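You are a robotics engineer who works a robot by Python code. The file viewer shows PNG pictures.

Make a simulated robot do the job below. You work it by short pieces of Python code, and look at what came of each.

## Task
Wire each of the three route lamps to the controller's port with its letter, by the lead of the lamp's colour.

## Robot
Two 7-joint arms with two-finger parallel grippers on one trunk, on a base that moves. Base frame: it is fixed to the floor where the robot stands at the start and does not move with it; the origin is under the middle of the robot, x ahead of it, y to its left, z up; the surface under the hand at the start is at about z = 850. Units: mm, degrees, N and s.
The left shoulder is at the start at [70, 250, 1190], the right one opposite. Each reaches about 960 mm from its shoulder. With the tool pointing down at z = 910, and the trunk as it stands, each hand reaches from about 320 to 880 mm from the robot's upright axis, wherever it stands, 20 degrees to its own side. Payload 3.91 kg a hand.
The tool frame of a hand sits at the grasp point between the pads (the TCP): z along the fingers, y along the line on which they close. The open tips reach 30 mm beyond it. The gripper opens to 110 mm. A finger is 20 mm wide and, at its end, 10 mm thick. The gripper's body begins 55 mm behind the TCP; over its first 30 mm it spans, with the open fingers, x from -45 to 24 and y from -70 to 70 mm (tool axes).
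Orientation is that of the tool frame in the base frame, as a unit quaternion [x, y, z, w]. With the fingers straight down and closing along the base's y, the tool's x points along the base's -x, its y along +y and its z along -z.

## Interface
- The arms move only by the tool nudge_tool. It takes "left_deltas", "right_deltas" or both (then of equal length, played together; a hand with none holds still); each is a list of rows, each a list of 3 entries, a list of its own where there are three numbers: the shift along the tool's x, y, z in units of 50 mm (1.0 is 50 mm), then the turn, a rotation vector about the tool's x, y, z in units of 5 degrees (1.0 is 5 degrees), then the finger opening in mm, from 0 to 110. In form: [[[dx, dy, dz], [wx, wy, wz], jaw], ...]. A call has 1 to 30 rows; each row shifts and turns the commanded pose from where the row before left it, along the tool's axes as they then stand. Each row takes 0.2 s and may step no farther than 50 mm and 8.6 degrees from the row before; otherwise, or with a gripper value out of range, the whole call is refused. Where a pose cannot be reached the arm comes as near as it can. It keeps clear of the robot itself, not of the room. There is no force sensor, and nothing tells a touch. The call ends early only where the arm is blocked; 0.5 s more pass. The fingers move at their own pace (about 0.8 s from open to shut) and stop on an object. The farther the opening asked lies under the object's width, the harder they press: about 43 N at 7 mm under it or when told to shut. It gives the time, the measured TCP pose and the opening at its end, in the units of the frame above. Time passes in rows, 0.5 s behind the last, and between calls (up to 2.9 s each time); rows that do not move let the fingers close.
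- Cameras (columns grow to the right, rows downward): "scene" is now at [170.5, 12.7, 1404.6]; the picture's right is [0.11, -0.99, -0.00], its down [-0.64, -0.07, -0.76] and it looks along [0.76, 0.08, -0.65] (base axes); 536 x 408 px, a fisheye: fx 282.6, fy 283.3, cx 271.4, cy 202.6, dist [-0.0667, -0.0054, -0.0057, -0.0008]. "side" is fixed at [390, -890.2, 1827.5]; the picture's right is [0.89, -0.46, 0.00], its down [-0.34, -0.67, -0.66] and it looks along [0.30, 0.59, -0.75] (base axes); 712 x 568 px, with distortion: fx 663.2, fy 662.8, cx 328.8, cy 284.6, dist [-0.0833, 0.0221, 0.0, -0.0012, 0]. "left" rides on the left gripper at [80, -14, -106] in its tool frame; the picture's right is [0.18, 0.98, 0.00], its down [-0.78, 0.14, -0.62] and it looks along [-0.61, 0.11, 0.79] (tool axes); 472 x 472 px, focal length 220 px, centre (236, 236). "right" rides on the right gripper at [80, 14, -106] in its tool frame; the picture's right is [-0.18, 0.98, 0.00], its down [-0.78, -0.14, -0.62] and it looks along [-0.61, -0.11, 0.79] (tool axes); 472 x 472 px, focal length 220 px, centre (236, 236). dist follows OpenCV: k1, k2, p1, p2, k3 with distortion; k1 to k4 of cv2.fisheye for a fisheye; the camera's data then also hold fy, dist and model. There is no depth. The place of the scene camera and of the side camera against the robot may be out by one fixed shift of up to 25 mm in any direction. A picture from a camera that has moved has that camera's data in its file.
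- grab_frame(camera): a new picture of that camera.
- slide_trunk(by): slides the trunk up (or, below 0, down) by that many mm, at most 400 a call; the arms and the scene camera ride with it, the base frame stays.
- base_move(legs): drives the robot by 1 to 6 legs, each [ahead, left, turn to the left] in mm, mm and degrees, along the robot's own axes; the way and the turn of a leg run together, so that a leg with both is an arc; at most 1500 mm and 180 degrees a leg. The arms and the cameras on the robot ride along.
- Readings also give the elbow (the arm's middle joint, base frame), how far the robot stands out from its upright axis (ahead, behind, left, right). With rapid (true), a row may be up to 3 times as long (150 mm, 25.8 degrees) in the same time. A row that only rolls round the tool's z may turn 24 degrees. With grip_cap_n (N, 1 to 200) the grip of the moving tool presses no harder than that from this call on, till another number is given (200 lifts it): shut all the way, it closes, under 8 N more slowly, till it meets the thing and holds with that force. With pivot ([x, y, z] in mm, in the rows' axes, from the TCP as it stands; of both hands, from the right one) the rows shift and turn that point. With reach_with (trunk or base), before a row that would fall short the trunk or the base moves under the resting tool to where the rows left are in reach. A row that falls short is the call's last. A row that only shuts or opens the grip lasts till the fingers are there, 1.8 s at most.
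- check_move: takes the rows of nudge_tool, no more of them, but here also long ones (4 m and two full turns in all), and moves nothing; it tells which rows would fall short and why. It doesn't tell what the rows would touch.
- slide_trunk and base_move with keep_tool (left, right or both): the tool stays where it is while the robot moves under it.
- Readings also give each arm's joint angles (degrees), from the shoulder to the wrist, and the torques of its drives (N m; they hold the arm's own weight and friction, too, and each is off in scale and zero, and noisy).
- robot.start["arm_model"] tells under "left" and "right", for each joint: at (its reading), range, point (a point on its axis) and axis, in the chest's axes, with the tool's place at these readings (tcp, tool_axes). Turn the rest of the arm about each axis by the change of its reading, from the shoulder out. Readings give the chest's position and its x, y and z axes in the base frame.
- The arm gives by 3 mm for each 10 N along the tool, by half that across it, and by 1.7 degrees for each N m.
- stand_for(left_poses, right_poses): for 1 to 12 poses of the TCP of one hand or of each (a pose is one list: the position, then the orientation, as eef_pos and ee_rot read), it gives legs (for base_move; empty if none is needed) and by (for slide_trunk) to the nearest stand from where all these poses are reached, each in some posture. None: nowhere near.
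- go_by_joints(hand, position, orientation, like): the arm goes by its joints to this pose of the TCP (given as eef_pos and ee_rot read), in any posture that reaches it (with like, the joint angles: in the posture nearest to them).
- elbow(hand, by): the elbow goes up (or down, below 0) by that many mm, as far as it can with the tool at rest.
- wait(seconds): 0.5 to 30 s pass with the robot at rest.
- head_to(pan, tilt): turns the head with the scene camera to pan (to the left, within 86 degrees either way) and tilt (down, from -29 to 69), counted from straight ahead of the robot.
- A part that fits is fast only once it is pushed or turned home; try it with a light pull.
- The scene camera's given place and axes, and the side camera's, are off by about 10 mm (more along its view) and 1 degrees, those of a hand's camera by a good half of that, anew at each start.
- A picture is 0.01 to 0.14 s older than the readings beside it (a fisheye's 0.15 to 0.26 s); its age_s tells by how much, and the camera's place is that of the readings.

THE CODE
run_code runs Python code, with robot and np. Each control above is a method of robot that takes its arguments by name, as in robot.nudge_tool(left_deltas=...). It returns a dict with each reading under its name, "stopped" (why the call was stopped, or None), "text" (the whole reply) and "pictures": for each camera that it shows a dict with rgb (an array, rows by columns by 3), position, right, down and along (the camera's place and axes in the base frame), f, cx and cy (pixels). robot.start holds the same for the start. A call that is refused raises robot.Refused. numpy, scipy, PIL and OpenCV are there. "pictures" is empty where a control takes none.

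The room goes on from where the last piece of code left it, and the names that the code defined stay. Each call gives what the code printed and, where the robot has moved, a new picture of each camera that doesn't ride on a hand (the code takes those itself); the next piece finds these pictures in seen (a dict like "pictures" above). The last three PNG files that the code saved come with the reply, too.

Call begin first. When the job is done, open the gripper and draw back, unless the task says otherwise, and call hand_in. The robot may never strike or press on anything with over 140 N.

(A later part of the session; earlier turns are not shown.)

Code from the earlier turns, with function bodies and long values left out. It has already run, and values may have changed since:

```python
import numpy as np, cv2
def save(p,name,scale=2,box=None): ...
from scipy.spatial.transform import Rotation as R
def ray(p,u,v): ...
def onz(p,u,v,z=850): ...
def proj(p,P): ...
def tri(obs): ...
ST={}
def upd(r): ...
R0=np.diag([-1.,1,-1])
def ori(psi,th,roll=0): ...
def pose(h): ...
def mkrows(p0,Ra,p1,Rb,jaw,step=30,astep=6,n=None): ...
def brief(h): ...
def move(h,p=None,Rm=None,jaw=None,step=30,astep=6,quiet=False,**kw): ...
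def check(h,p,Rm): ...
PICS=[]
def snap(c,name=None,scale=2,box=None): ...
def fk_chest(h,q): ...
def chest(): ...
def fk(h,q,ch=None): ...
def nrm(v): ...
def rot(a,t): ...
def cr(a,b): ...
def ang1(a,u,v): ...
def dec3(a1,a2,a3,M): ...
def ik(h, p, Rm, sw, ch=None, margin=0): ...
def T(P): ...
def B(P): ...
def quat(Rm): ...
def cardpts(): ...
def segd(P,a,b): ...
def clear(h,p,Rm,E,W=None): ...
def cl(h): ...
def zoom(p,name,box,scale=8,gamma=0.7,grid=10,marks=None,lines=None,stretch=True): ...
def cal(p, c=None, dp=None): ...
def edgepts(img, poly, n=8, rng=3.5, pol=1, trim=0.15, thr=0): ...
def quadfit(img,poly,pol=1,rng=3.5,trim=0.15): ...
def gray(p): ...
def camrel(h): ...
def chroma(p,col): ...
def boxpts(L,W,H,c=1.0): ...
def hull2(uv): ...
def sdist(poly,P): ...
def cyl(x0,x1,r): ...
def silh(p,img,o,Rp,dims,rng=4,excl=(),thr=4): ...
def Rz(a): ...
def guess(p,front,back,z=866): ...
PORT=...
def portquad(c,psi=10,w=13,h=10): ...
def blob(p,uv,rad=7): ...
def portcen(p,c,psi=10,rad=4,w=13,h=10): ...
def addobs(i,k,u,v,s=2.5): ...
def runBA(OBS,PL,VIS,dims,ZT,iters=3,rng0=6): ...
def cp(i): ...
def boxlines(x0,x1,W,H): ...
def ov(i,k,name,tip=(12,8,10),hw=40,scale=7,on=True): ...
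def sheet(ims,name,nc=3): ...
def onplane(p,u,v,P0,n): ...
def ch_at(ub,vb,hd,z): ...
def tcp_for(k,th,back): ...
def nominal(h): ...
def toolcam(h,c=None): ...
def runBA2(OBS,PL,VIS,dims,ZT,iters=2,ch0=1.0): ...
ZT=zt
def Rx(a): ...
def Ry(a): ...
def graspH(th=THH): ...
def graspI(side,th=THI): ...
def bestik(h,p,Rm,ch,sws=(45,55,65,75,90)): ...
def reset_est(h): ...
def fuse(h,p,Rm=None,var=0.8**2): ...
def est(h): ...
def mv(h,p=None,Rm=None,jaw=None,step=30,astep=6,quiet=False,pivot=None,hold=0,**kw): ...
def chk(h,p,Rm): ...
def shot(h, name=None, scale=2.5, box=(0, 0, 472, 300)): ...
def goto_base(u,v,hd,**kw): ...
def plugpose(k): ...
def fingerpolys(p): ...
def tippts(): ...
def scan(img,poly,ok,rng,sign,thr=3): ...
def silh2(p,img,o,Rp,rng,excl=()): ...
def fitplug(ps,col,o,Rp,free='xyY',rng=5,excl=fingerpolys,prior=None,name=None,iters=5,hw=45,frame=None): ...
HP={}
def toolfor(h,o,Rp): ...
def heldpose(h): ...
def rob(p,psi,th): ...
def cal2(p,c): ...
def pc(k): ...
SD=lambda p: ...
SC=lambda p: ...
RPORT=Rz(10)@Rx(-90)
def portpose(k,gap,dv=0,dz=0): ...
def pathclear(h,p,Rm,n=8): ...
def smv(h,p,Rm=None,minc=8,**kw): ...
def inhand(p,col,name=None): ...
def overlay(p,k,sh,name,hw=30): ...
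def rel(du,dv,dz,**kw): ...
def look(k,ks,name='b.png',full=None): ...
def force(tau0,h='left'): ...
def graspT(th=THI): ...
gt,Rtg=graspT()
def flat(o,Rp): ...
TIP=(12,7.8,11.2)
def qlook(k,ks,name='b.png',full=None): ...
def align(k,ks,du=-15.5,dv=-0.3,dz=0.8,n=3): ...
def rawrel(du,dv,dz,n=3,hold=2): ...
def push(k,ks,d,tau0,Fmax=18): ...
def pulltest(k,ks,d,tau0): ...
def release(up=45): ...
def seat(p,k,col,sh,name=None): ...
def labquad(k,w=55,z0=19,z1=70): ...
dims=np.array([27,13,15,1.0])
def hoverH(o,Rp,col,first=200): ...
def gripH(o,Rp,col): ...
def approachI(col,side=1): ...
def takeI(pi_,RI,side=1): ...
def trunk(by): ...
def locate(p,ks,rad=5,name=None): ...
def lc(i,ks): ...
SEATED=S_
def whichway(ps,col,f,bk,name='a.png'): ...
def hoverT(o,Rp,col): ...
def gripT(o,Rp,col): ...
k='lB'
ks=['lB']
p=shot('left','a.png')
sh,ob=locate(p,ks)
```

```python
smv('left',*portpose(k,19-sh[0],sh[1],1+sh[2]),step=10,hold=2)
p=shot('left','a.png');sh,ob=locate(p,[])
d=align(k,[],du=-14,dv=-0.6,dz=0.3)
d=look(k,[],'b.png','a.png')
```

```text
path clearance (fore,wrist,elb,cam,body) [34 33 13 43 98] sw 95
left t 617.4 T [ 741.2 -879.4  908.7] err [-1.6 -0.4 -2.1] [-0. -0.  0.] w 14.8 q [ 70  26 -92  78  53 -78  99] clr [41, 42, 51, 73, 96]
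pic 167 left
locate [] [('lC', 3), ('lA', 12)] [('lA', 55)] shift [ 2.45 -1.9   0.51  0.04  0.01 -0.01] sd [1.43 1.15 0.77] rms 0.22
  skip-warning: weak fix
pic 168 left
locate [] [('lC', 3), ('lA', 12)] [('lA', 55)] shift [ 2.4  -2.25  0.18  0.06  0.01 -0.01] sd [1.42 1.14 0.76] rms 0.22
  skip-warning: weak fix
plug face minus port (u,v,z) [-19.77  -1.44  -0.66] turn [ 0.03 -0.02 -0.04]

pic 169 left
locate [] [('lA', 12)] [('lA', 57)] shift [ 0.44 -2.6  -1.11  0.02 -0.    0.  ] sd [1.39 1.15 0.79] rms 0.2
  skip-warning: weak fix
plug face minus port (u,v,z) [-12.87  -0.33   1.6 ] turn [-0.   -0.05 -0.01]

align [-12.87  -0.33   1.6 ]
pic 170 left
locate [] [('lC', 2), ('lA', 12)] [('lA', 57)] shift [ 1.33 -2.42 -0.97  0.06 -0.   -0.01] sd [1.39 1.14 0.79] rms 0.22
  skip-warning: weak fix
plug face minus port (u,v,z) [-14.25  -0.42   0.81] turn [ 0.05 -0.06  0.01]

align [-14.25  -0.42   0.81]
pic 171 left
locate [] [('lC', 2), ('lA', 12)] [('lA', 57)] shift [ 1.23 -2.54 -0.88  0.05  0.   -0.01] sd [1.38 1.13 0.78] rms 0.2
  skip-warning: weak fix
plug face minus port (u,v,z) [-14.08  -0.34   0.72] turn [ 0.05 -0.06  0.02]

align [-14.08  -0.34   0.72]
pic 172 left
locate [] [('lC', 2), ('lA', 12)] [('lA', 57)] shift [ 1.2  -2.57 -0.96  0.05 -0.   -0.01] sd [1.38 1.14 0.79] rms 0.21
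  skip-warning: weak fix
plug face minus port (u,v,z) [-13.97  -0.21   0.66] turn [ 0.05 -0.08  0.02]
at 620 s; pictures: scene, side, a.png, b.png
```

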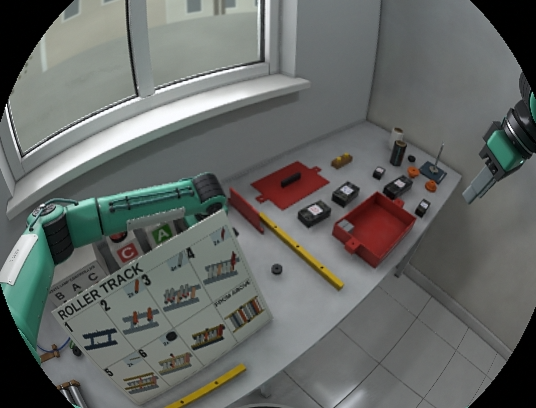

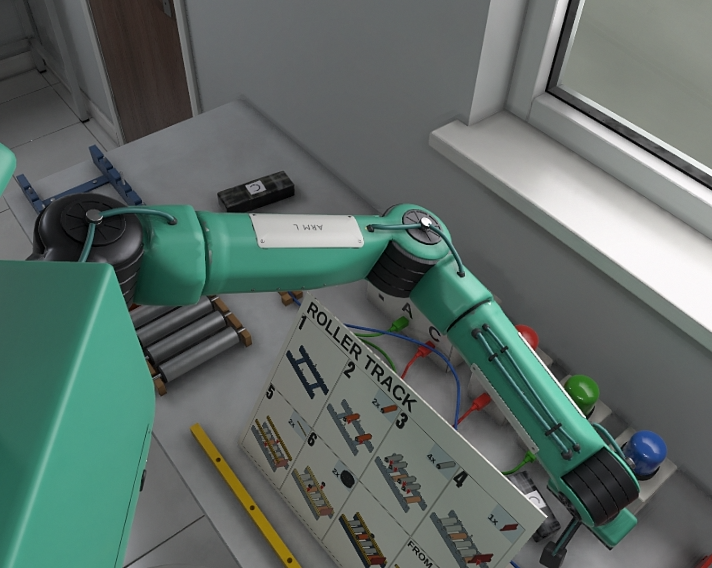

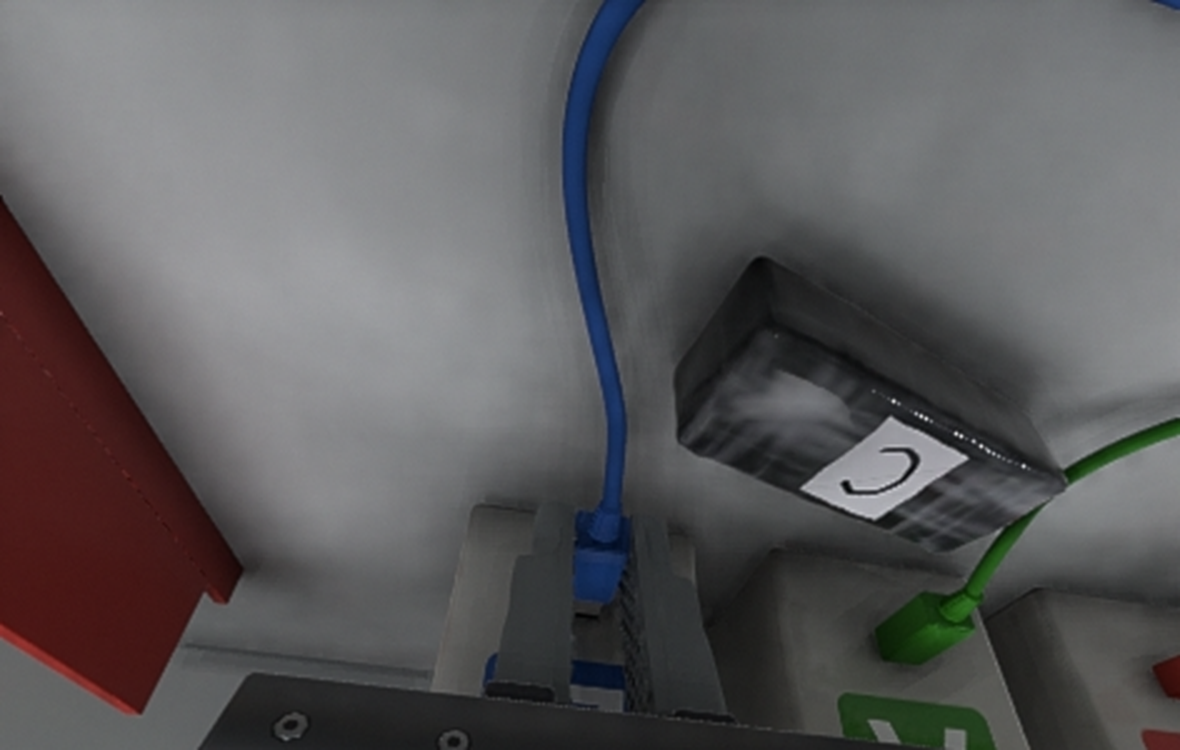

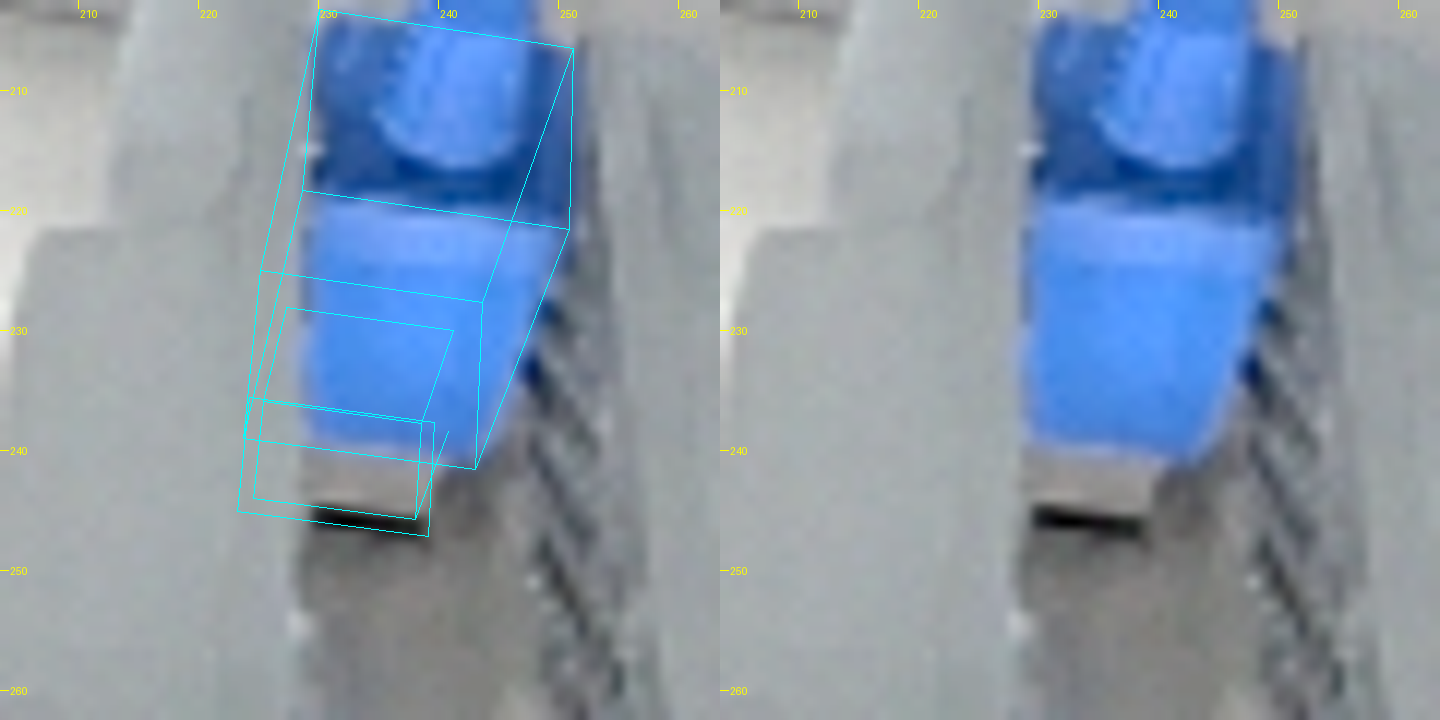

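```python
import io,contextlib
def qlook(k,ks,name='b.png',full=None):
    f=io.StringIO()
    with contextlib.redirect_stdout(f): d=look(k,ks,name,full)
    return d
rawrel(0,-0.6,-0.3,n=1);d=qlook(k,[],'c.png');print(d)
tau0=np.array(ST['left_joint torques'])
d=push(k,[],d,tau0)
```

```text
[-13.86  -1.24  -0.12]
d [-12.09  -1.36   0.79] step 1.77 F [ 1.5 -0.2 -1.7]
d [-10.86  -1.18   1.01] step 1.22 F [ 3.8 -2.  -1.4]
d [-7.59 -0.88  0.95] step 3.27 F [ 4.4 -1.7 -0.9]
d [-6.38 -0.81  0.86] step 1.21 F [ 7.6 -1.8 -2.6]
d [-5.32 -0.84  0.92] step 1.06 F [11.8 -3.6 -3.5]
d [-2.87 -0.85  0.88] step 2.45 F [10.9 -3.1 -3.7]
d [-0.89 -0.75  0.79] step 1.98 F [12.4 -3.8 -2. ]
d [-0.74 -0.8   0.94] step 0.15 F [17.4 -5.6 -2.6]
d [-0.19 -0.46  0.76] step 0.55 F [22.2 -4.8 -3.2]
stop force
at 629 s; pictures: scene, side, c.png, b.png
```

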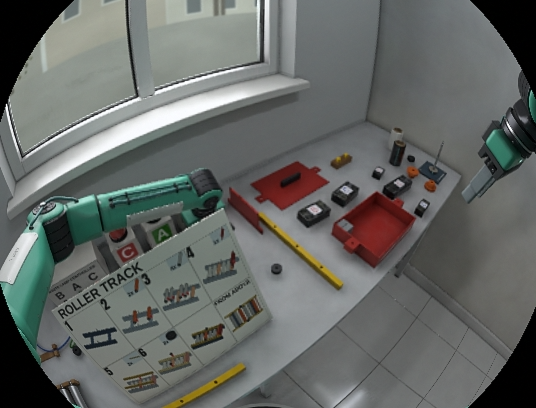

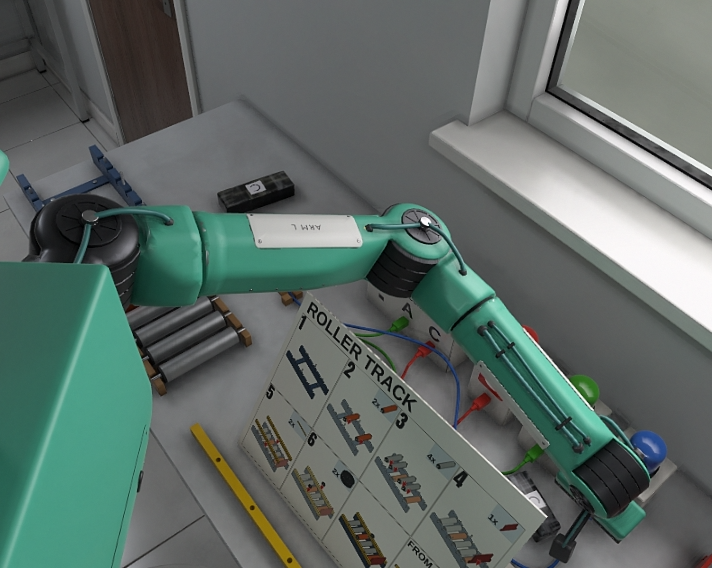

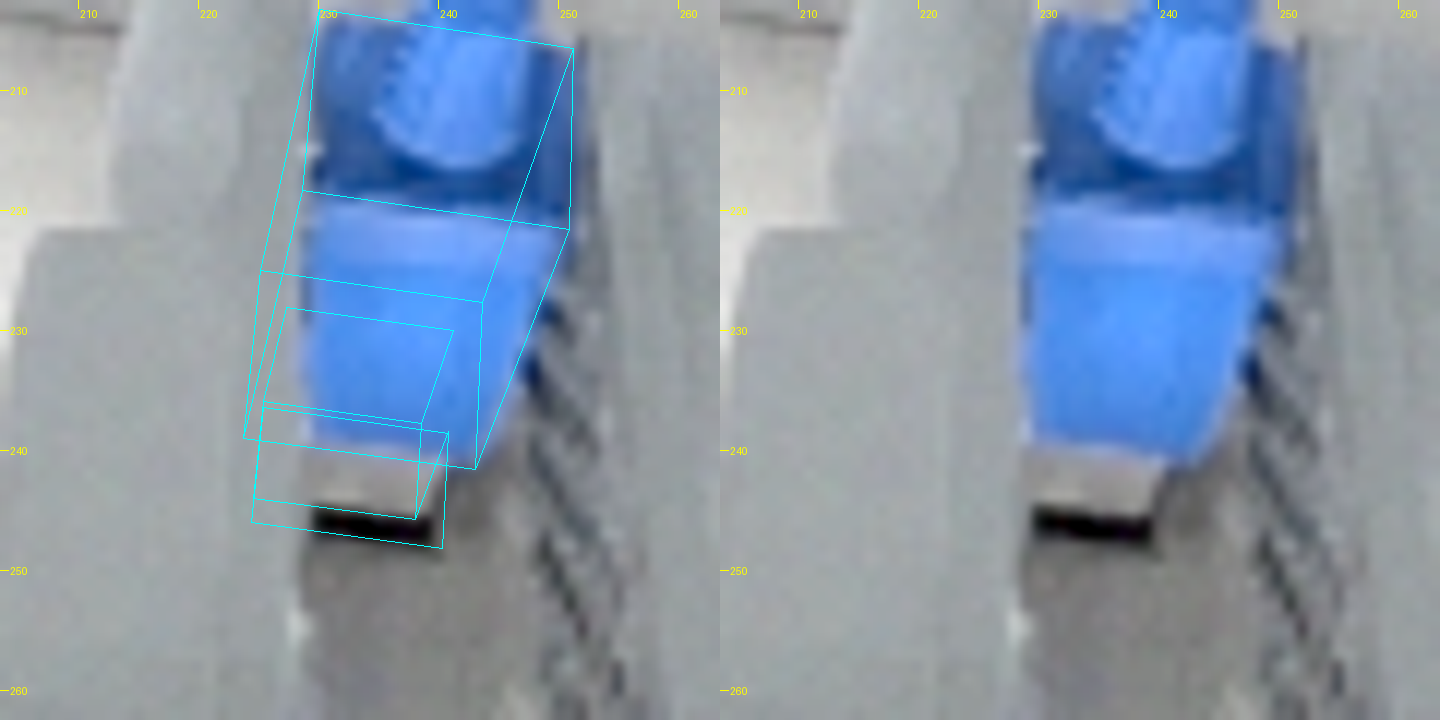

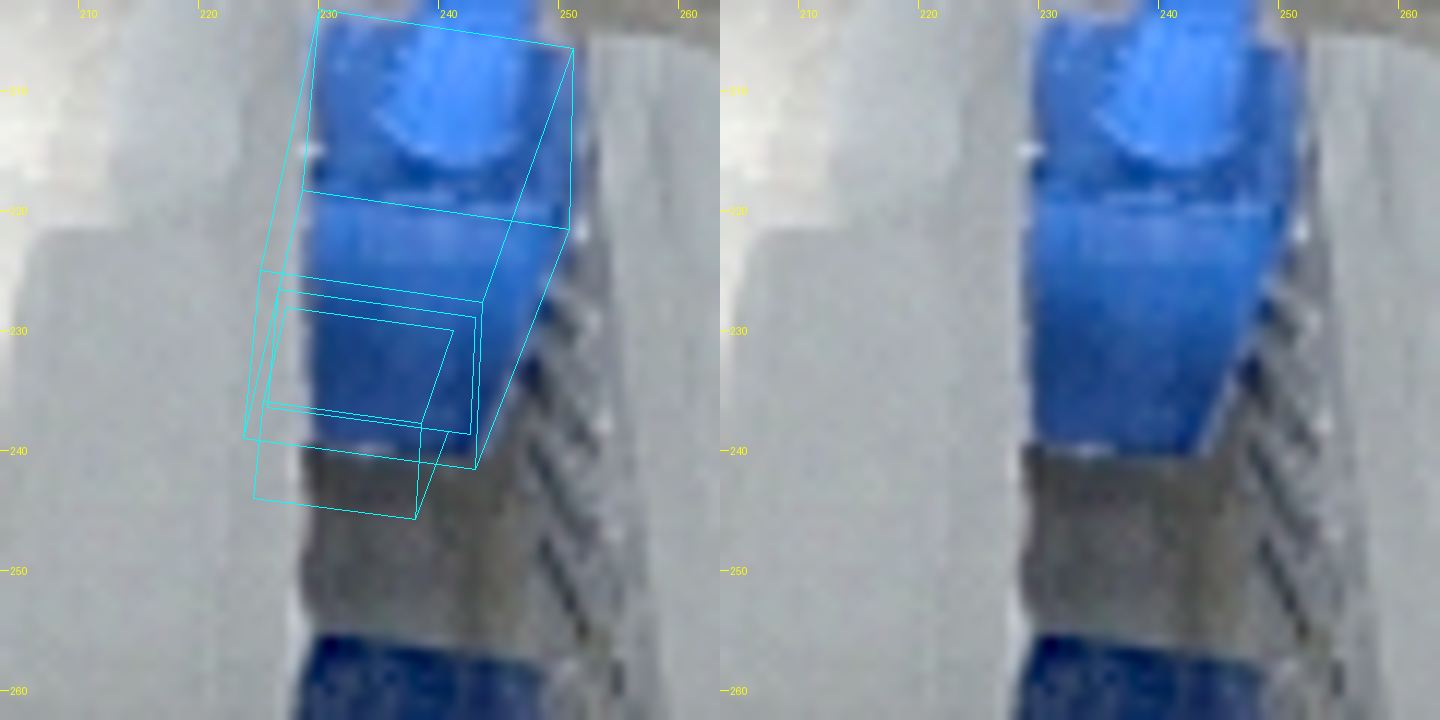

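```python
d=pulltest(k,[],d,tau0)
release(55)
p=shot('left','a.png');sh,ob=locate(p,[])
o,Rp=seat(p,k,'b',sh,'b.png');print(T(o)-T(PORT[k])-sh[:3])
SEATED['lB']='b'
```

```text
pull d [-0.82 -0.84  0.71] F [2.5 1.3 0.3]
pull d [-0.63 -0.56  0.48] F [-2.3  0.8  1. ]
pull d [-0.58 -0.55  0.46] F [-2.5  1.1  0.8]
pull d [-0.81 -0.6   0.53] F [-6.7  2.8  1.2]
back d [-0.46 -0.4   0.63] F [ 7.8 -2.4 -1.4]
rest F [2.3 2.4 2.6]
   path clearance (fore,wrist,elb,cam,body) [ 47  52  26  59 116] sw 90
left t 636.9 T [ 756.8 -879.5  964.6] err [-0.2 -0.9 -1.3] [-0.1 -0.1 -0. ] w 39.7 q [ 74  27 -90  80  57 -82  96] clr [54, 53, 76, 60, 117]
pic 188 left
locate [] [('lC', 12), ('lC', 7), ('lA', 12), ('lA', 12), ('lA', 12), ('lA', 12)] [('lA', 53)] shift [ 0.53 -2.95  1.22  0.01  0.07 -0.13] sd [0.78 0.44 0.48] rms 0.19
fit xyz [-0.63  0.45  0.41] sd [0.54 0.11 0.53] n [(50, 0)] rms 0.19
[-0.63  0.45  0.41]
at 637 s; pictures: scene, side, a.png, b.png
```

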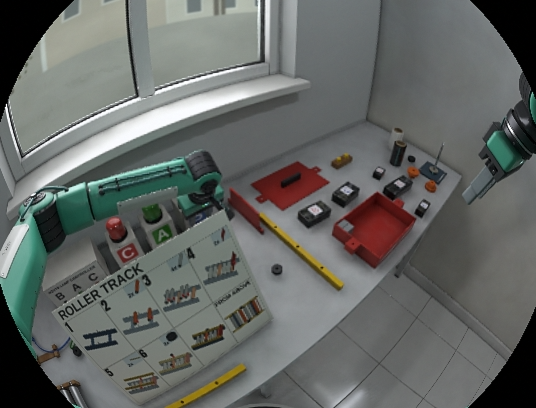

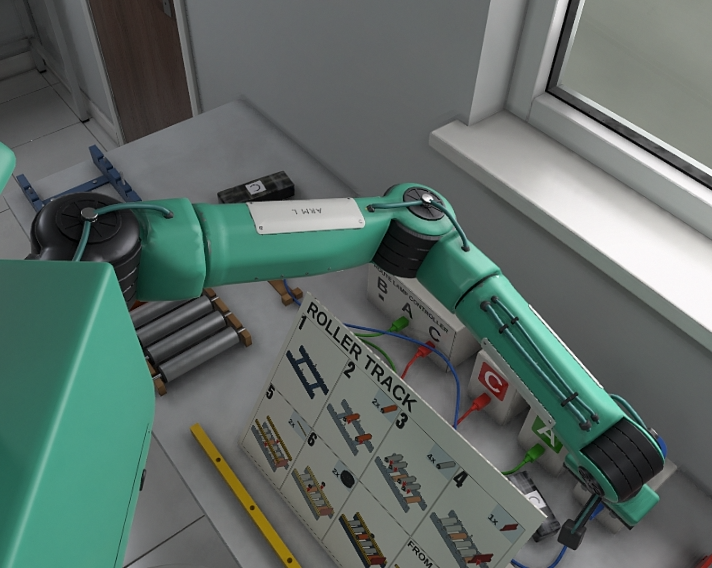

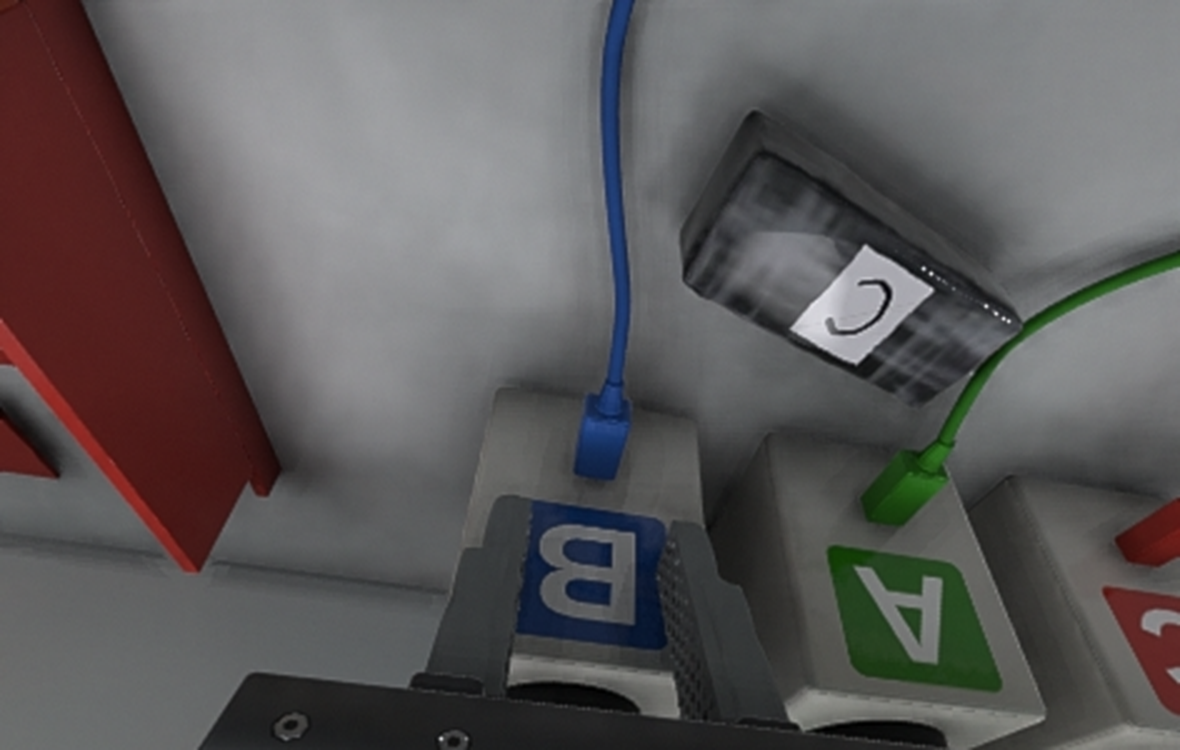

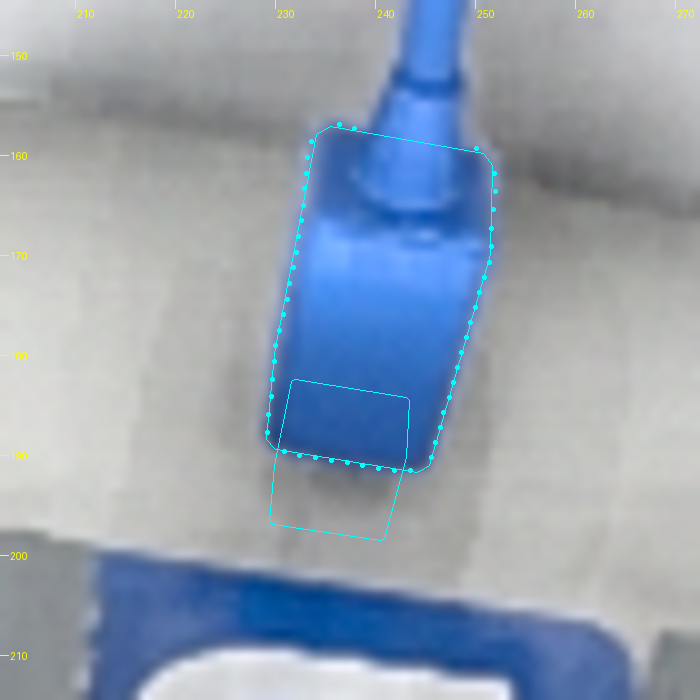

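```python
for uu,vv,zz,ps,th in[(752,-905,1000,8,20),(750,-918,1050,3,20),(748,-905,1135,0,20),(748,-780,1180,-15,20),(745,-660,1190,-25,25)]:
    tgt=(B([uu,vv,zz]),ori(ps,th))
    if chk('left',*tgt): smv('left',*tgt,step=20,astep=5)
    else: raise RuntimeError
shot('left','a.png',2,(0,0,472,472))
goto_base(95,-450,-10,keep_tool='left');print(T(pose('left')[0]),ST['left_joint angles'])
tgt=(B([735,-400,1150]),ori(-15,20))
if chk('left',*tgt): smv('left',*tgt,step=25,astep=5,hold=1)
shot('left','b.png',2,(0,0,472,472));
```

```text
check left every row is in reach
   path clearance (fore,wrist,elb,cam,body) [ 53  53  31  49 100] sw 95
left t 637.9 T [ 751.6 -905.4  999.7] err [-0.3 -0.4 -0.3] [-0.1 -0.2  0.5] w 39.7 q [ 77  25 -90  79  59 -84  95] clr [64, 63, 88, 50, 99]
check left every row is in reach
   path clearance (fore,wrist,elb,cam,body) [61 64 40 36 98] sw 95
left t 639.1 T [ 748.7 -918.2 1051.3] err [-1.2 -0.4  1.3] [ 0.2 -0.2  0.1] w 39.7 q [ 81  25 -89  80  62 -86  90] clr [96, 81, 107, 35, 102]
check left every row is in reach
   path clearance (fore,wrist,elb,cam,body) [ 81  82  59  35 102] sw 95
left t 640.4 T [ 747.4 -903.5 1135.4] err [-0.9  1.4  0.4] [-0.1  0.2  0.1] w 39.7 q [ 88  28 -86  85  68 -91  86] clr [165, 115, 148, 69, 128]
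check left every row is in reach
   path clearance (fore,wrist,elb,cam,body) [118 115  96  69 113] sw 95
left t 642.4 T [ 748.  -779.5 1179. ] err [-0.1  0.5 -1. ] [-0.  -0.2 -0.2] w 39.7 q [ 89  48 -82 106  72 -91  71] clr [192, 148, 175, 108, 113]
check left every row is in reach
   path clearance (fore,wrist,elb,cam,body) [144 149 123 108 110] sw 95
left t 644.6 T [ 745.  -659.2 1190.3] err [-0.2  0.8  0.3] [-0.3  0.2  0.2] w 39.7 q [ 88  68 -80 121  73 -84  58] clr [191, 154, 225, 111, 111]
pic 189 left
base [  91.98 -451.02] -10.5 stopped None chest z 1318.0
[ 743.19 -662.82 1189.7 ] [89.8, 22.1, -82.8, 90.8, 69.6, -82.1, 54.0]
check left every row is in reach
   path clearance (fore,wrist,elb,cam,body) [156 132 174  90 105] sw 95
left t 653.5 T [ 736.  -397.2 1149.9] err [ 0.5  2.9 -0.1] [-0.1 -0.3 -0.2] w 39.7 q [ 86  58 -83 116  74 -82  53] clr [193, 138, 399, 108, 106]
pic 190 left
at 653 s; pictures: scene, side, a.png, b.png
```

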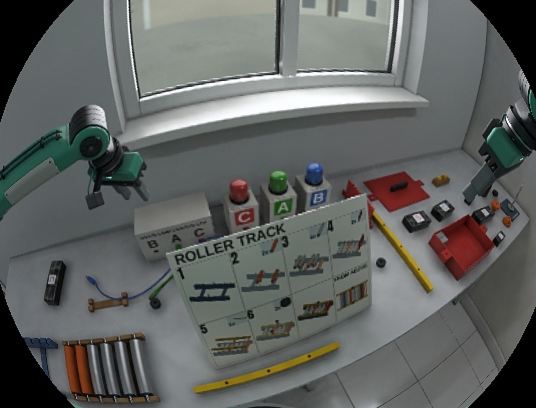

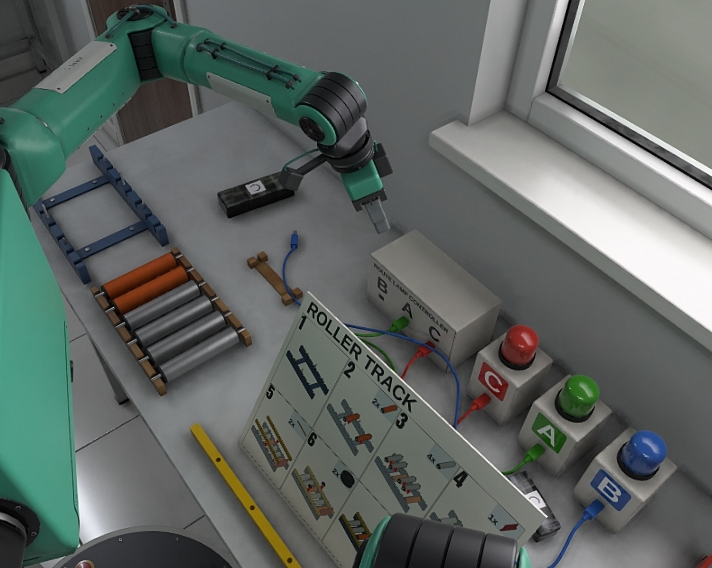

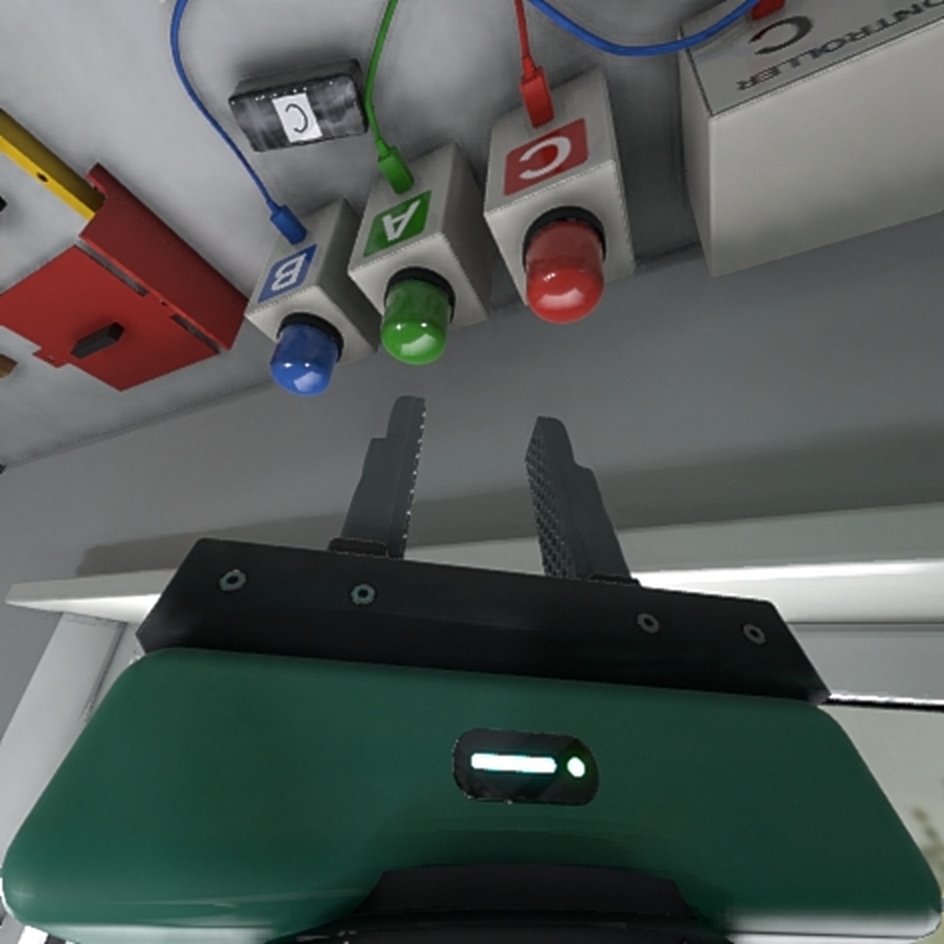

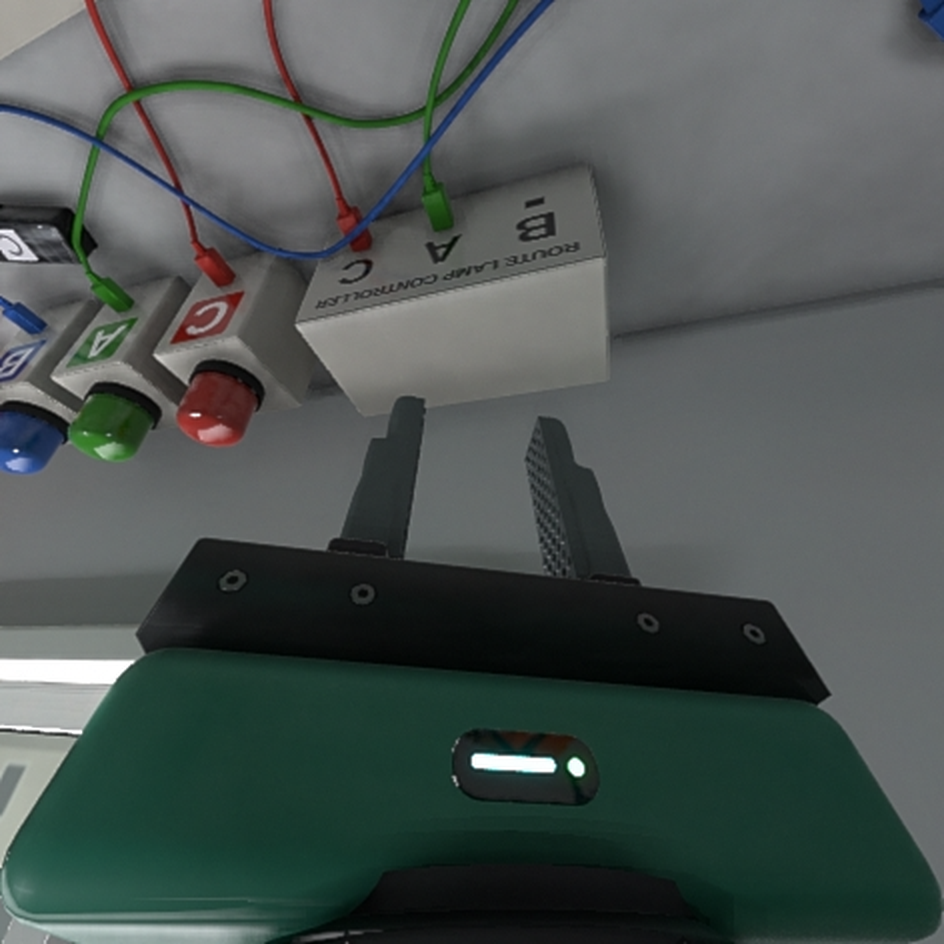

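```python
print(T(onz(SD(seen['side']),295,238,858)),T(onz(SD(seen['side']),294,247,858)))
goto_base(100,-370,-5,keep_tool='left')
c=onz(SD(seen['side']),295,240,858)
def viewpose(c,psi,th,up=55):
    Rm=ori(psi,th);return c+Rz(psi)@np.array([-5,0,0])+[0,0,up+30],Rm
tgt=(B([725,-200,1060]),ori(0,15))
if chk('left',*tgt): smv('left',*tgt,step=25,astep=5,hold=1)
tgt=viewpose(c,10,12)
if chk('left',*tgt): smv('left',*tgt,step=20,astep=5,hold=2,jaw=50)
pa=shot('left','a.png')
tgt=viewpose(c,60,15)
if chk('left',*tgt): smv('left',*tgt,step=20,astep=6,hold=2)
pb=shot('left','b.png')
```

```text
[ 764.85 -135.03  858.  ] [ 748.23 -155.21  858.  ]
base [ 101.48 -370.04] -4.6 stopped None chest z 1310.5
check left every row is in reach
   path clearance (fore,wrist,elb,cam,body) [192 137 371 108 105] sw 95
left t 659.3 T [ 723.5 -199.1 1060.5] err [-1.6  0.7  0.5] [-0.4  0.1  0.2] w 39.7 q [ 79  63 -86 115  70 -78  59] clr [252, 231, 540, 223, 202]
check left every row is in reach
   path clearance (fore,wrist,elb,cam,body) [251 231 520 222 201] sw 90
left t 661.2 T [ 757.2 -139.2  942. ] err [ 0.6  0.7 -1. ] [0.1 0.  0. ] w 49.5 q [ 69  63 -90 102  65 -67  60] clr [289, 287, 534, 282, 276]
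pic 191 left
check left every row is in reach
   path clearance (fore,wrist,elb,cam,body) [256 254 495 232 275] sw 85
left t 663.5 T [ 758.5 -142.8  943. ] err [0.1 0.9 0. ] [-0.1 -0.1  0.3] w 49.5 q [ 66  57 -86 100  60 -81 112] clr [257, 255, 503, 233, 304]
pic 192 left
at 664 s; pictures: scene, side, a.png, b.png
```

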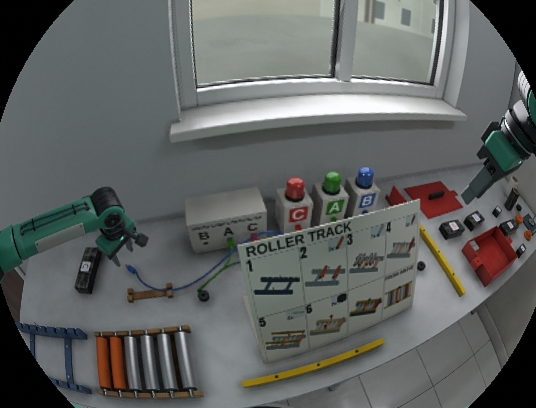

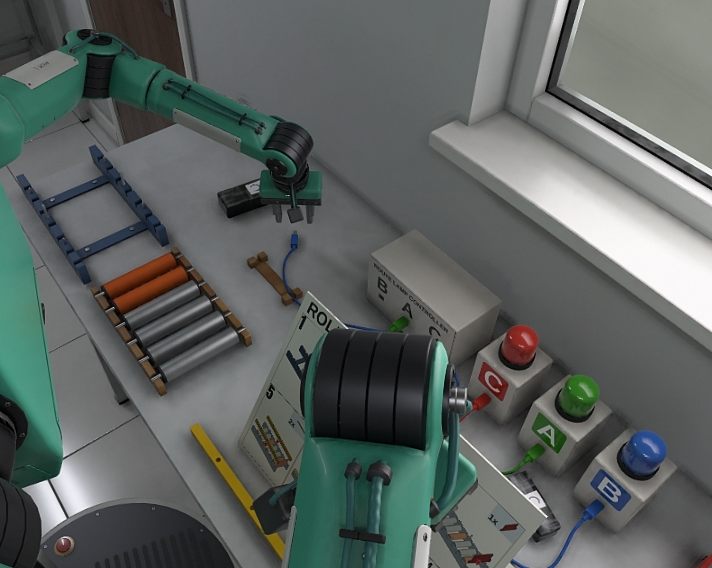

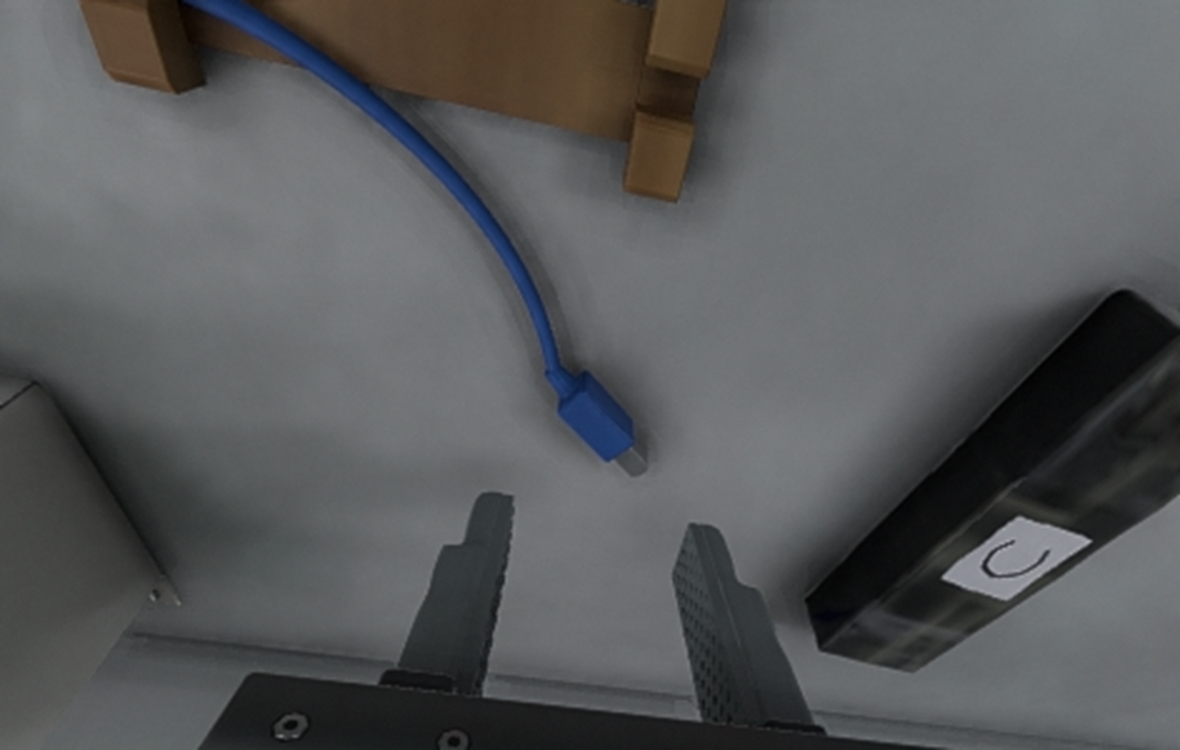

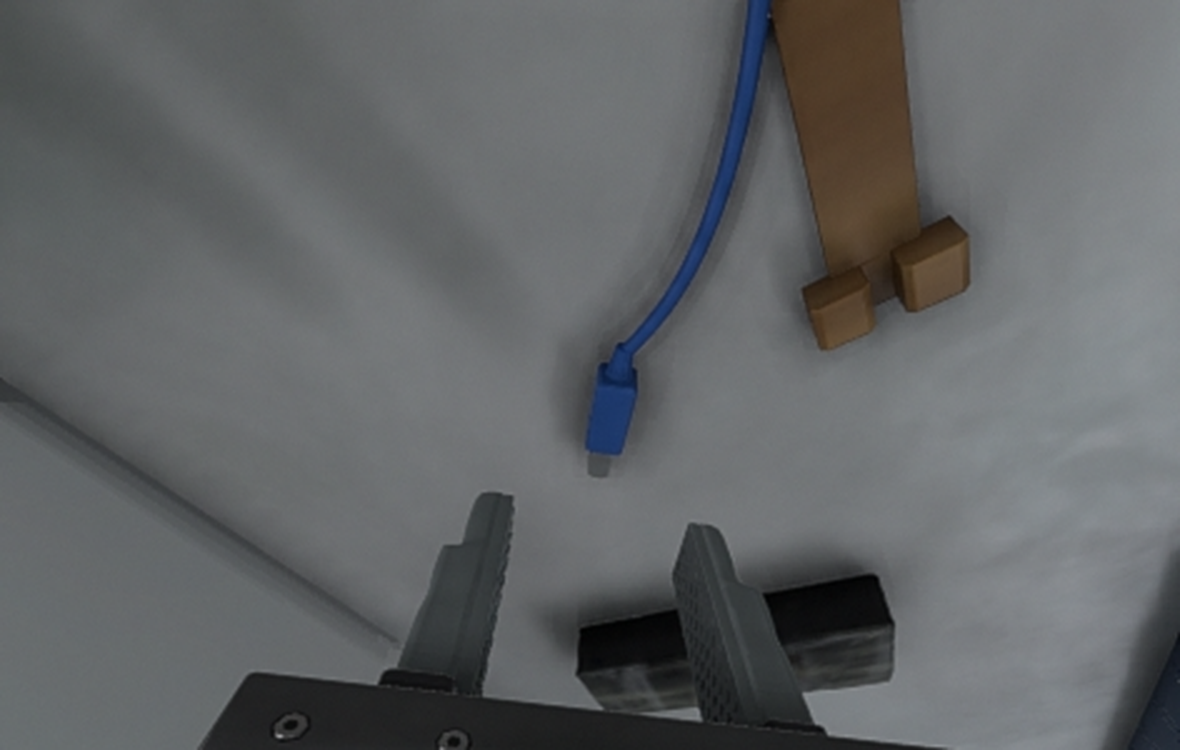

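```python
out=whichway([pb,pa],'b',(603,453),(617,383),'a.png')
for o,Rp in out: print(T(o),np.degrees(R.from_matrix(Rp).as_euler('ZYX')))
o,Rp=out[0]
fitplug([pb,pa],'b',o,Rp,free='xyzYRQ',prior=[5,5,2,10,20,5],name='b.png',hw=35)
print(gt,Rtg,dims,TIP,RPORT)
```

```text
[ 767.6  -127.77  863.  ] 61.999120289595375
fit xyY [-0.14 -2.34 -0.73] sd [0.16 0.14 0.55] n [(52, 0), (53, 0)] rms 0.63
fit xyzYRQ [-0.76 -0.78  2.11 -0.02  0.76 -0.  ] sd [0.15 0.14 0.21 4.49 0.73 4.47] n [(53, 0), (54, 0)] rms 0.2
fit xyY [ 0.62 -1.66 -0.26] sd [0.19 0.16 0.66] n [(51, 0), (54, 0)] rms 1.15
fit xyzYRQ [-1.29 -1.22  3.16 -0.33  3.15 -0.98] sd [0.33 0.19 0.56 0.75 1.99 1.8 ] n [(53, 0), (55, 0)] rms 0.79
[ 766.17 -130.69  860.05] [61.24  0.    0.76]
[ 766.45 -130.5   860.09] [ 61.42  -0.98 -86.85]
fit xyzYRQ [-0.   -0.    0.02 -0.03  0.02  0.02] sd [0.15 0.14 0.21 4.48 0.73 4.47] n [(53, 0), (54, 0)] rms 0.2
[-25.54 -26.22   0.  ] [[-0.94  0.    0.34]
 [ 0.34  0.    0.94]
 [-0.    1.   -0.  ]] [27. 13. 15.  1.] (12, 7.8, 11.2) [[ 0.98 -0.   -0.17]
 [ 0.17  0.    0.98]
 [ 0.   -1.    0.  ]]
at 664 s; pictures: a.png, b.png
```

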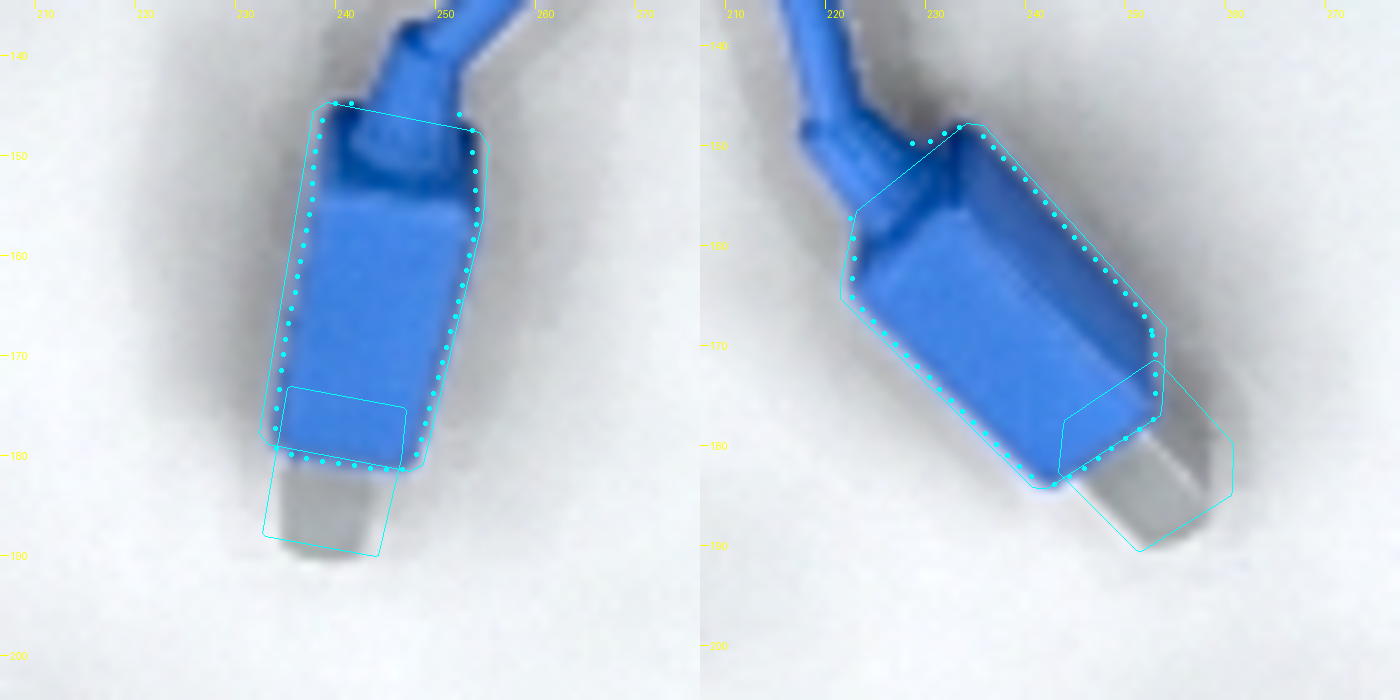

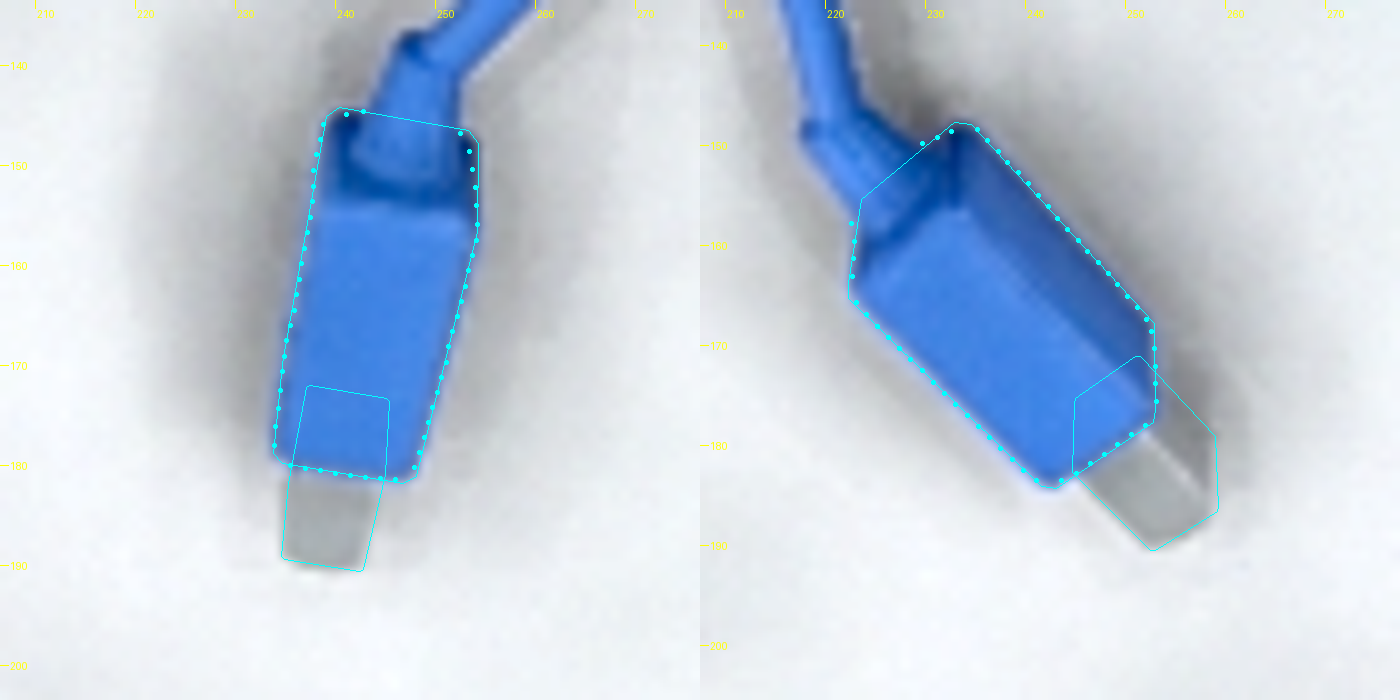

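```python
o,Rp=out[0];o=np.r_[o[:2],ZT+7.5];yaw=np.degrees(np.arctan2(Rp[1,0],Rp[0,0]));Rp=Rz(yaw);ob1,Rb1=o,Rp
gh,Rh=graspH();pg,Rg=o+Rp@gh,Rp@Rh;print(T(pg),Rg, np.degrees(R.from_matrix(Rg@R0.T).as_euler('ZYX')))
# last hand-over in the robot's frame
pL=PICS[154];oH=pL['tp']+pL['tR']@HP['left'][0];RH=pL['tR']@HP['left'][1];bx,by,bh=pL['base']
oHr=Rz(bh).T@(oH-[bx,by,0]);RHr=Rz(bh).T@RH;print(oHr,np.degrees(R.from_matrix(RHr).as_euler('ZYX')))
for hd in(10,25,40):
  for ub,vb in((90,-50),(60,20),(20,100),(20,200),(100,-150),(100,-250)):
    b=bestik('right',pg,Rg,ch_at(ub,vb,hd,1312));b2=bestik('right',pg+[0,0,200],Rg,ch_at(ub,vb,hd,1312))
    print(hd,(ub,vb),None if b is None else (b[0],b[1],b[2],T(b[3]).round(),min(clear('right',pg,Rg,b[3]).values())),None if b2 is None else b2[0])
```

```text
[ 776.54 -117.78  882.95] [[ 0.47  0.88 -0.08]
 [ 0.86 -0.48 -0.15]
 [-0.17  0.   -0.98]] [-118.76  -10.      0.  ]
[ 613.74  -72.63 1050.21] [-119.82   -0.37  -24.95]
10 (90, -50) (1, 45, array([  88.,   -1., -138.,   51.,  122.,  -63.,  171.]), array([ 559., -279., 1283.]), 162) None
10 (60, 20) (9, 45, array([  87.,    4., -138.,   47.,  122.,  -64.,  163.]), array([ 529., -245., 1275.]), 187) 6
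10 (20, 100) (18, 55, array([  80.,    8., -127.,   33.,  113.,  -71.,  151.]), array([ 481., -191., 1235.]), 223) 15
10 (20, 200) (19, 55, array([  80.,   16., -126.,   34.,  112.,  -70.,  144.]), array([ 470., -148., 1236.]), 265) 21
10 (100, -150) None None
10 (100, -250) None None
25 (90, -50) None 2
25 (60, 20) None None
25 (20, 100) (8, 45, array([  90.,   32., -139.,   59.,  116.,  -60.,  162.]), array([ 539., -227., 1299.]), 213) 7
25 (20, 200) (16, 90, array([ 63.,  47., -79.,  58.,  75., -81., 156.]), array([ 472., -229., 1185.]), 178) 13
25 (100, -150) (2, 75, array([  78.,   18., -110.,   63.,   92.,  -74., -170.]), array([ 624., -378., 1230.]), 66) 7
25 (100, -250) None 7
40 (90, -50) (5, 65, array([  85.,   51., -120.,   86.,   92.,  -65., -167.]), array([ 653., -363., 1278.]), 122) 7
40 (60, 20) None None
40 (20, 100) (3, 90, array([ 48.,  62., -65.,  74.,  74., -83., 169.]), array([ 514., -303., 1184.]), 97) 1
40 (20, 200) (14, 90, array([ 35.,  68., -50.,  71.,  72., -82., 158.]), array([ 480., -245., 1185.]), 161) 10
40 (100, -150) (11, 65, array([  85.,   39., -120.,   80.,   96.,  -66., -161.]), array([ 682., -379., 1274.]), 126) 14
40 (100, -250) (12, 75, array([  78.,   28., -109.,   68.,   93.,  -73., -160.]), array([ 677., -403., 1233.]), 86) 16
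at 664 s; pictures: none, as the robot has not moved
```

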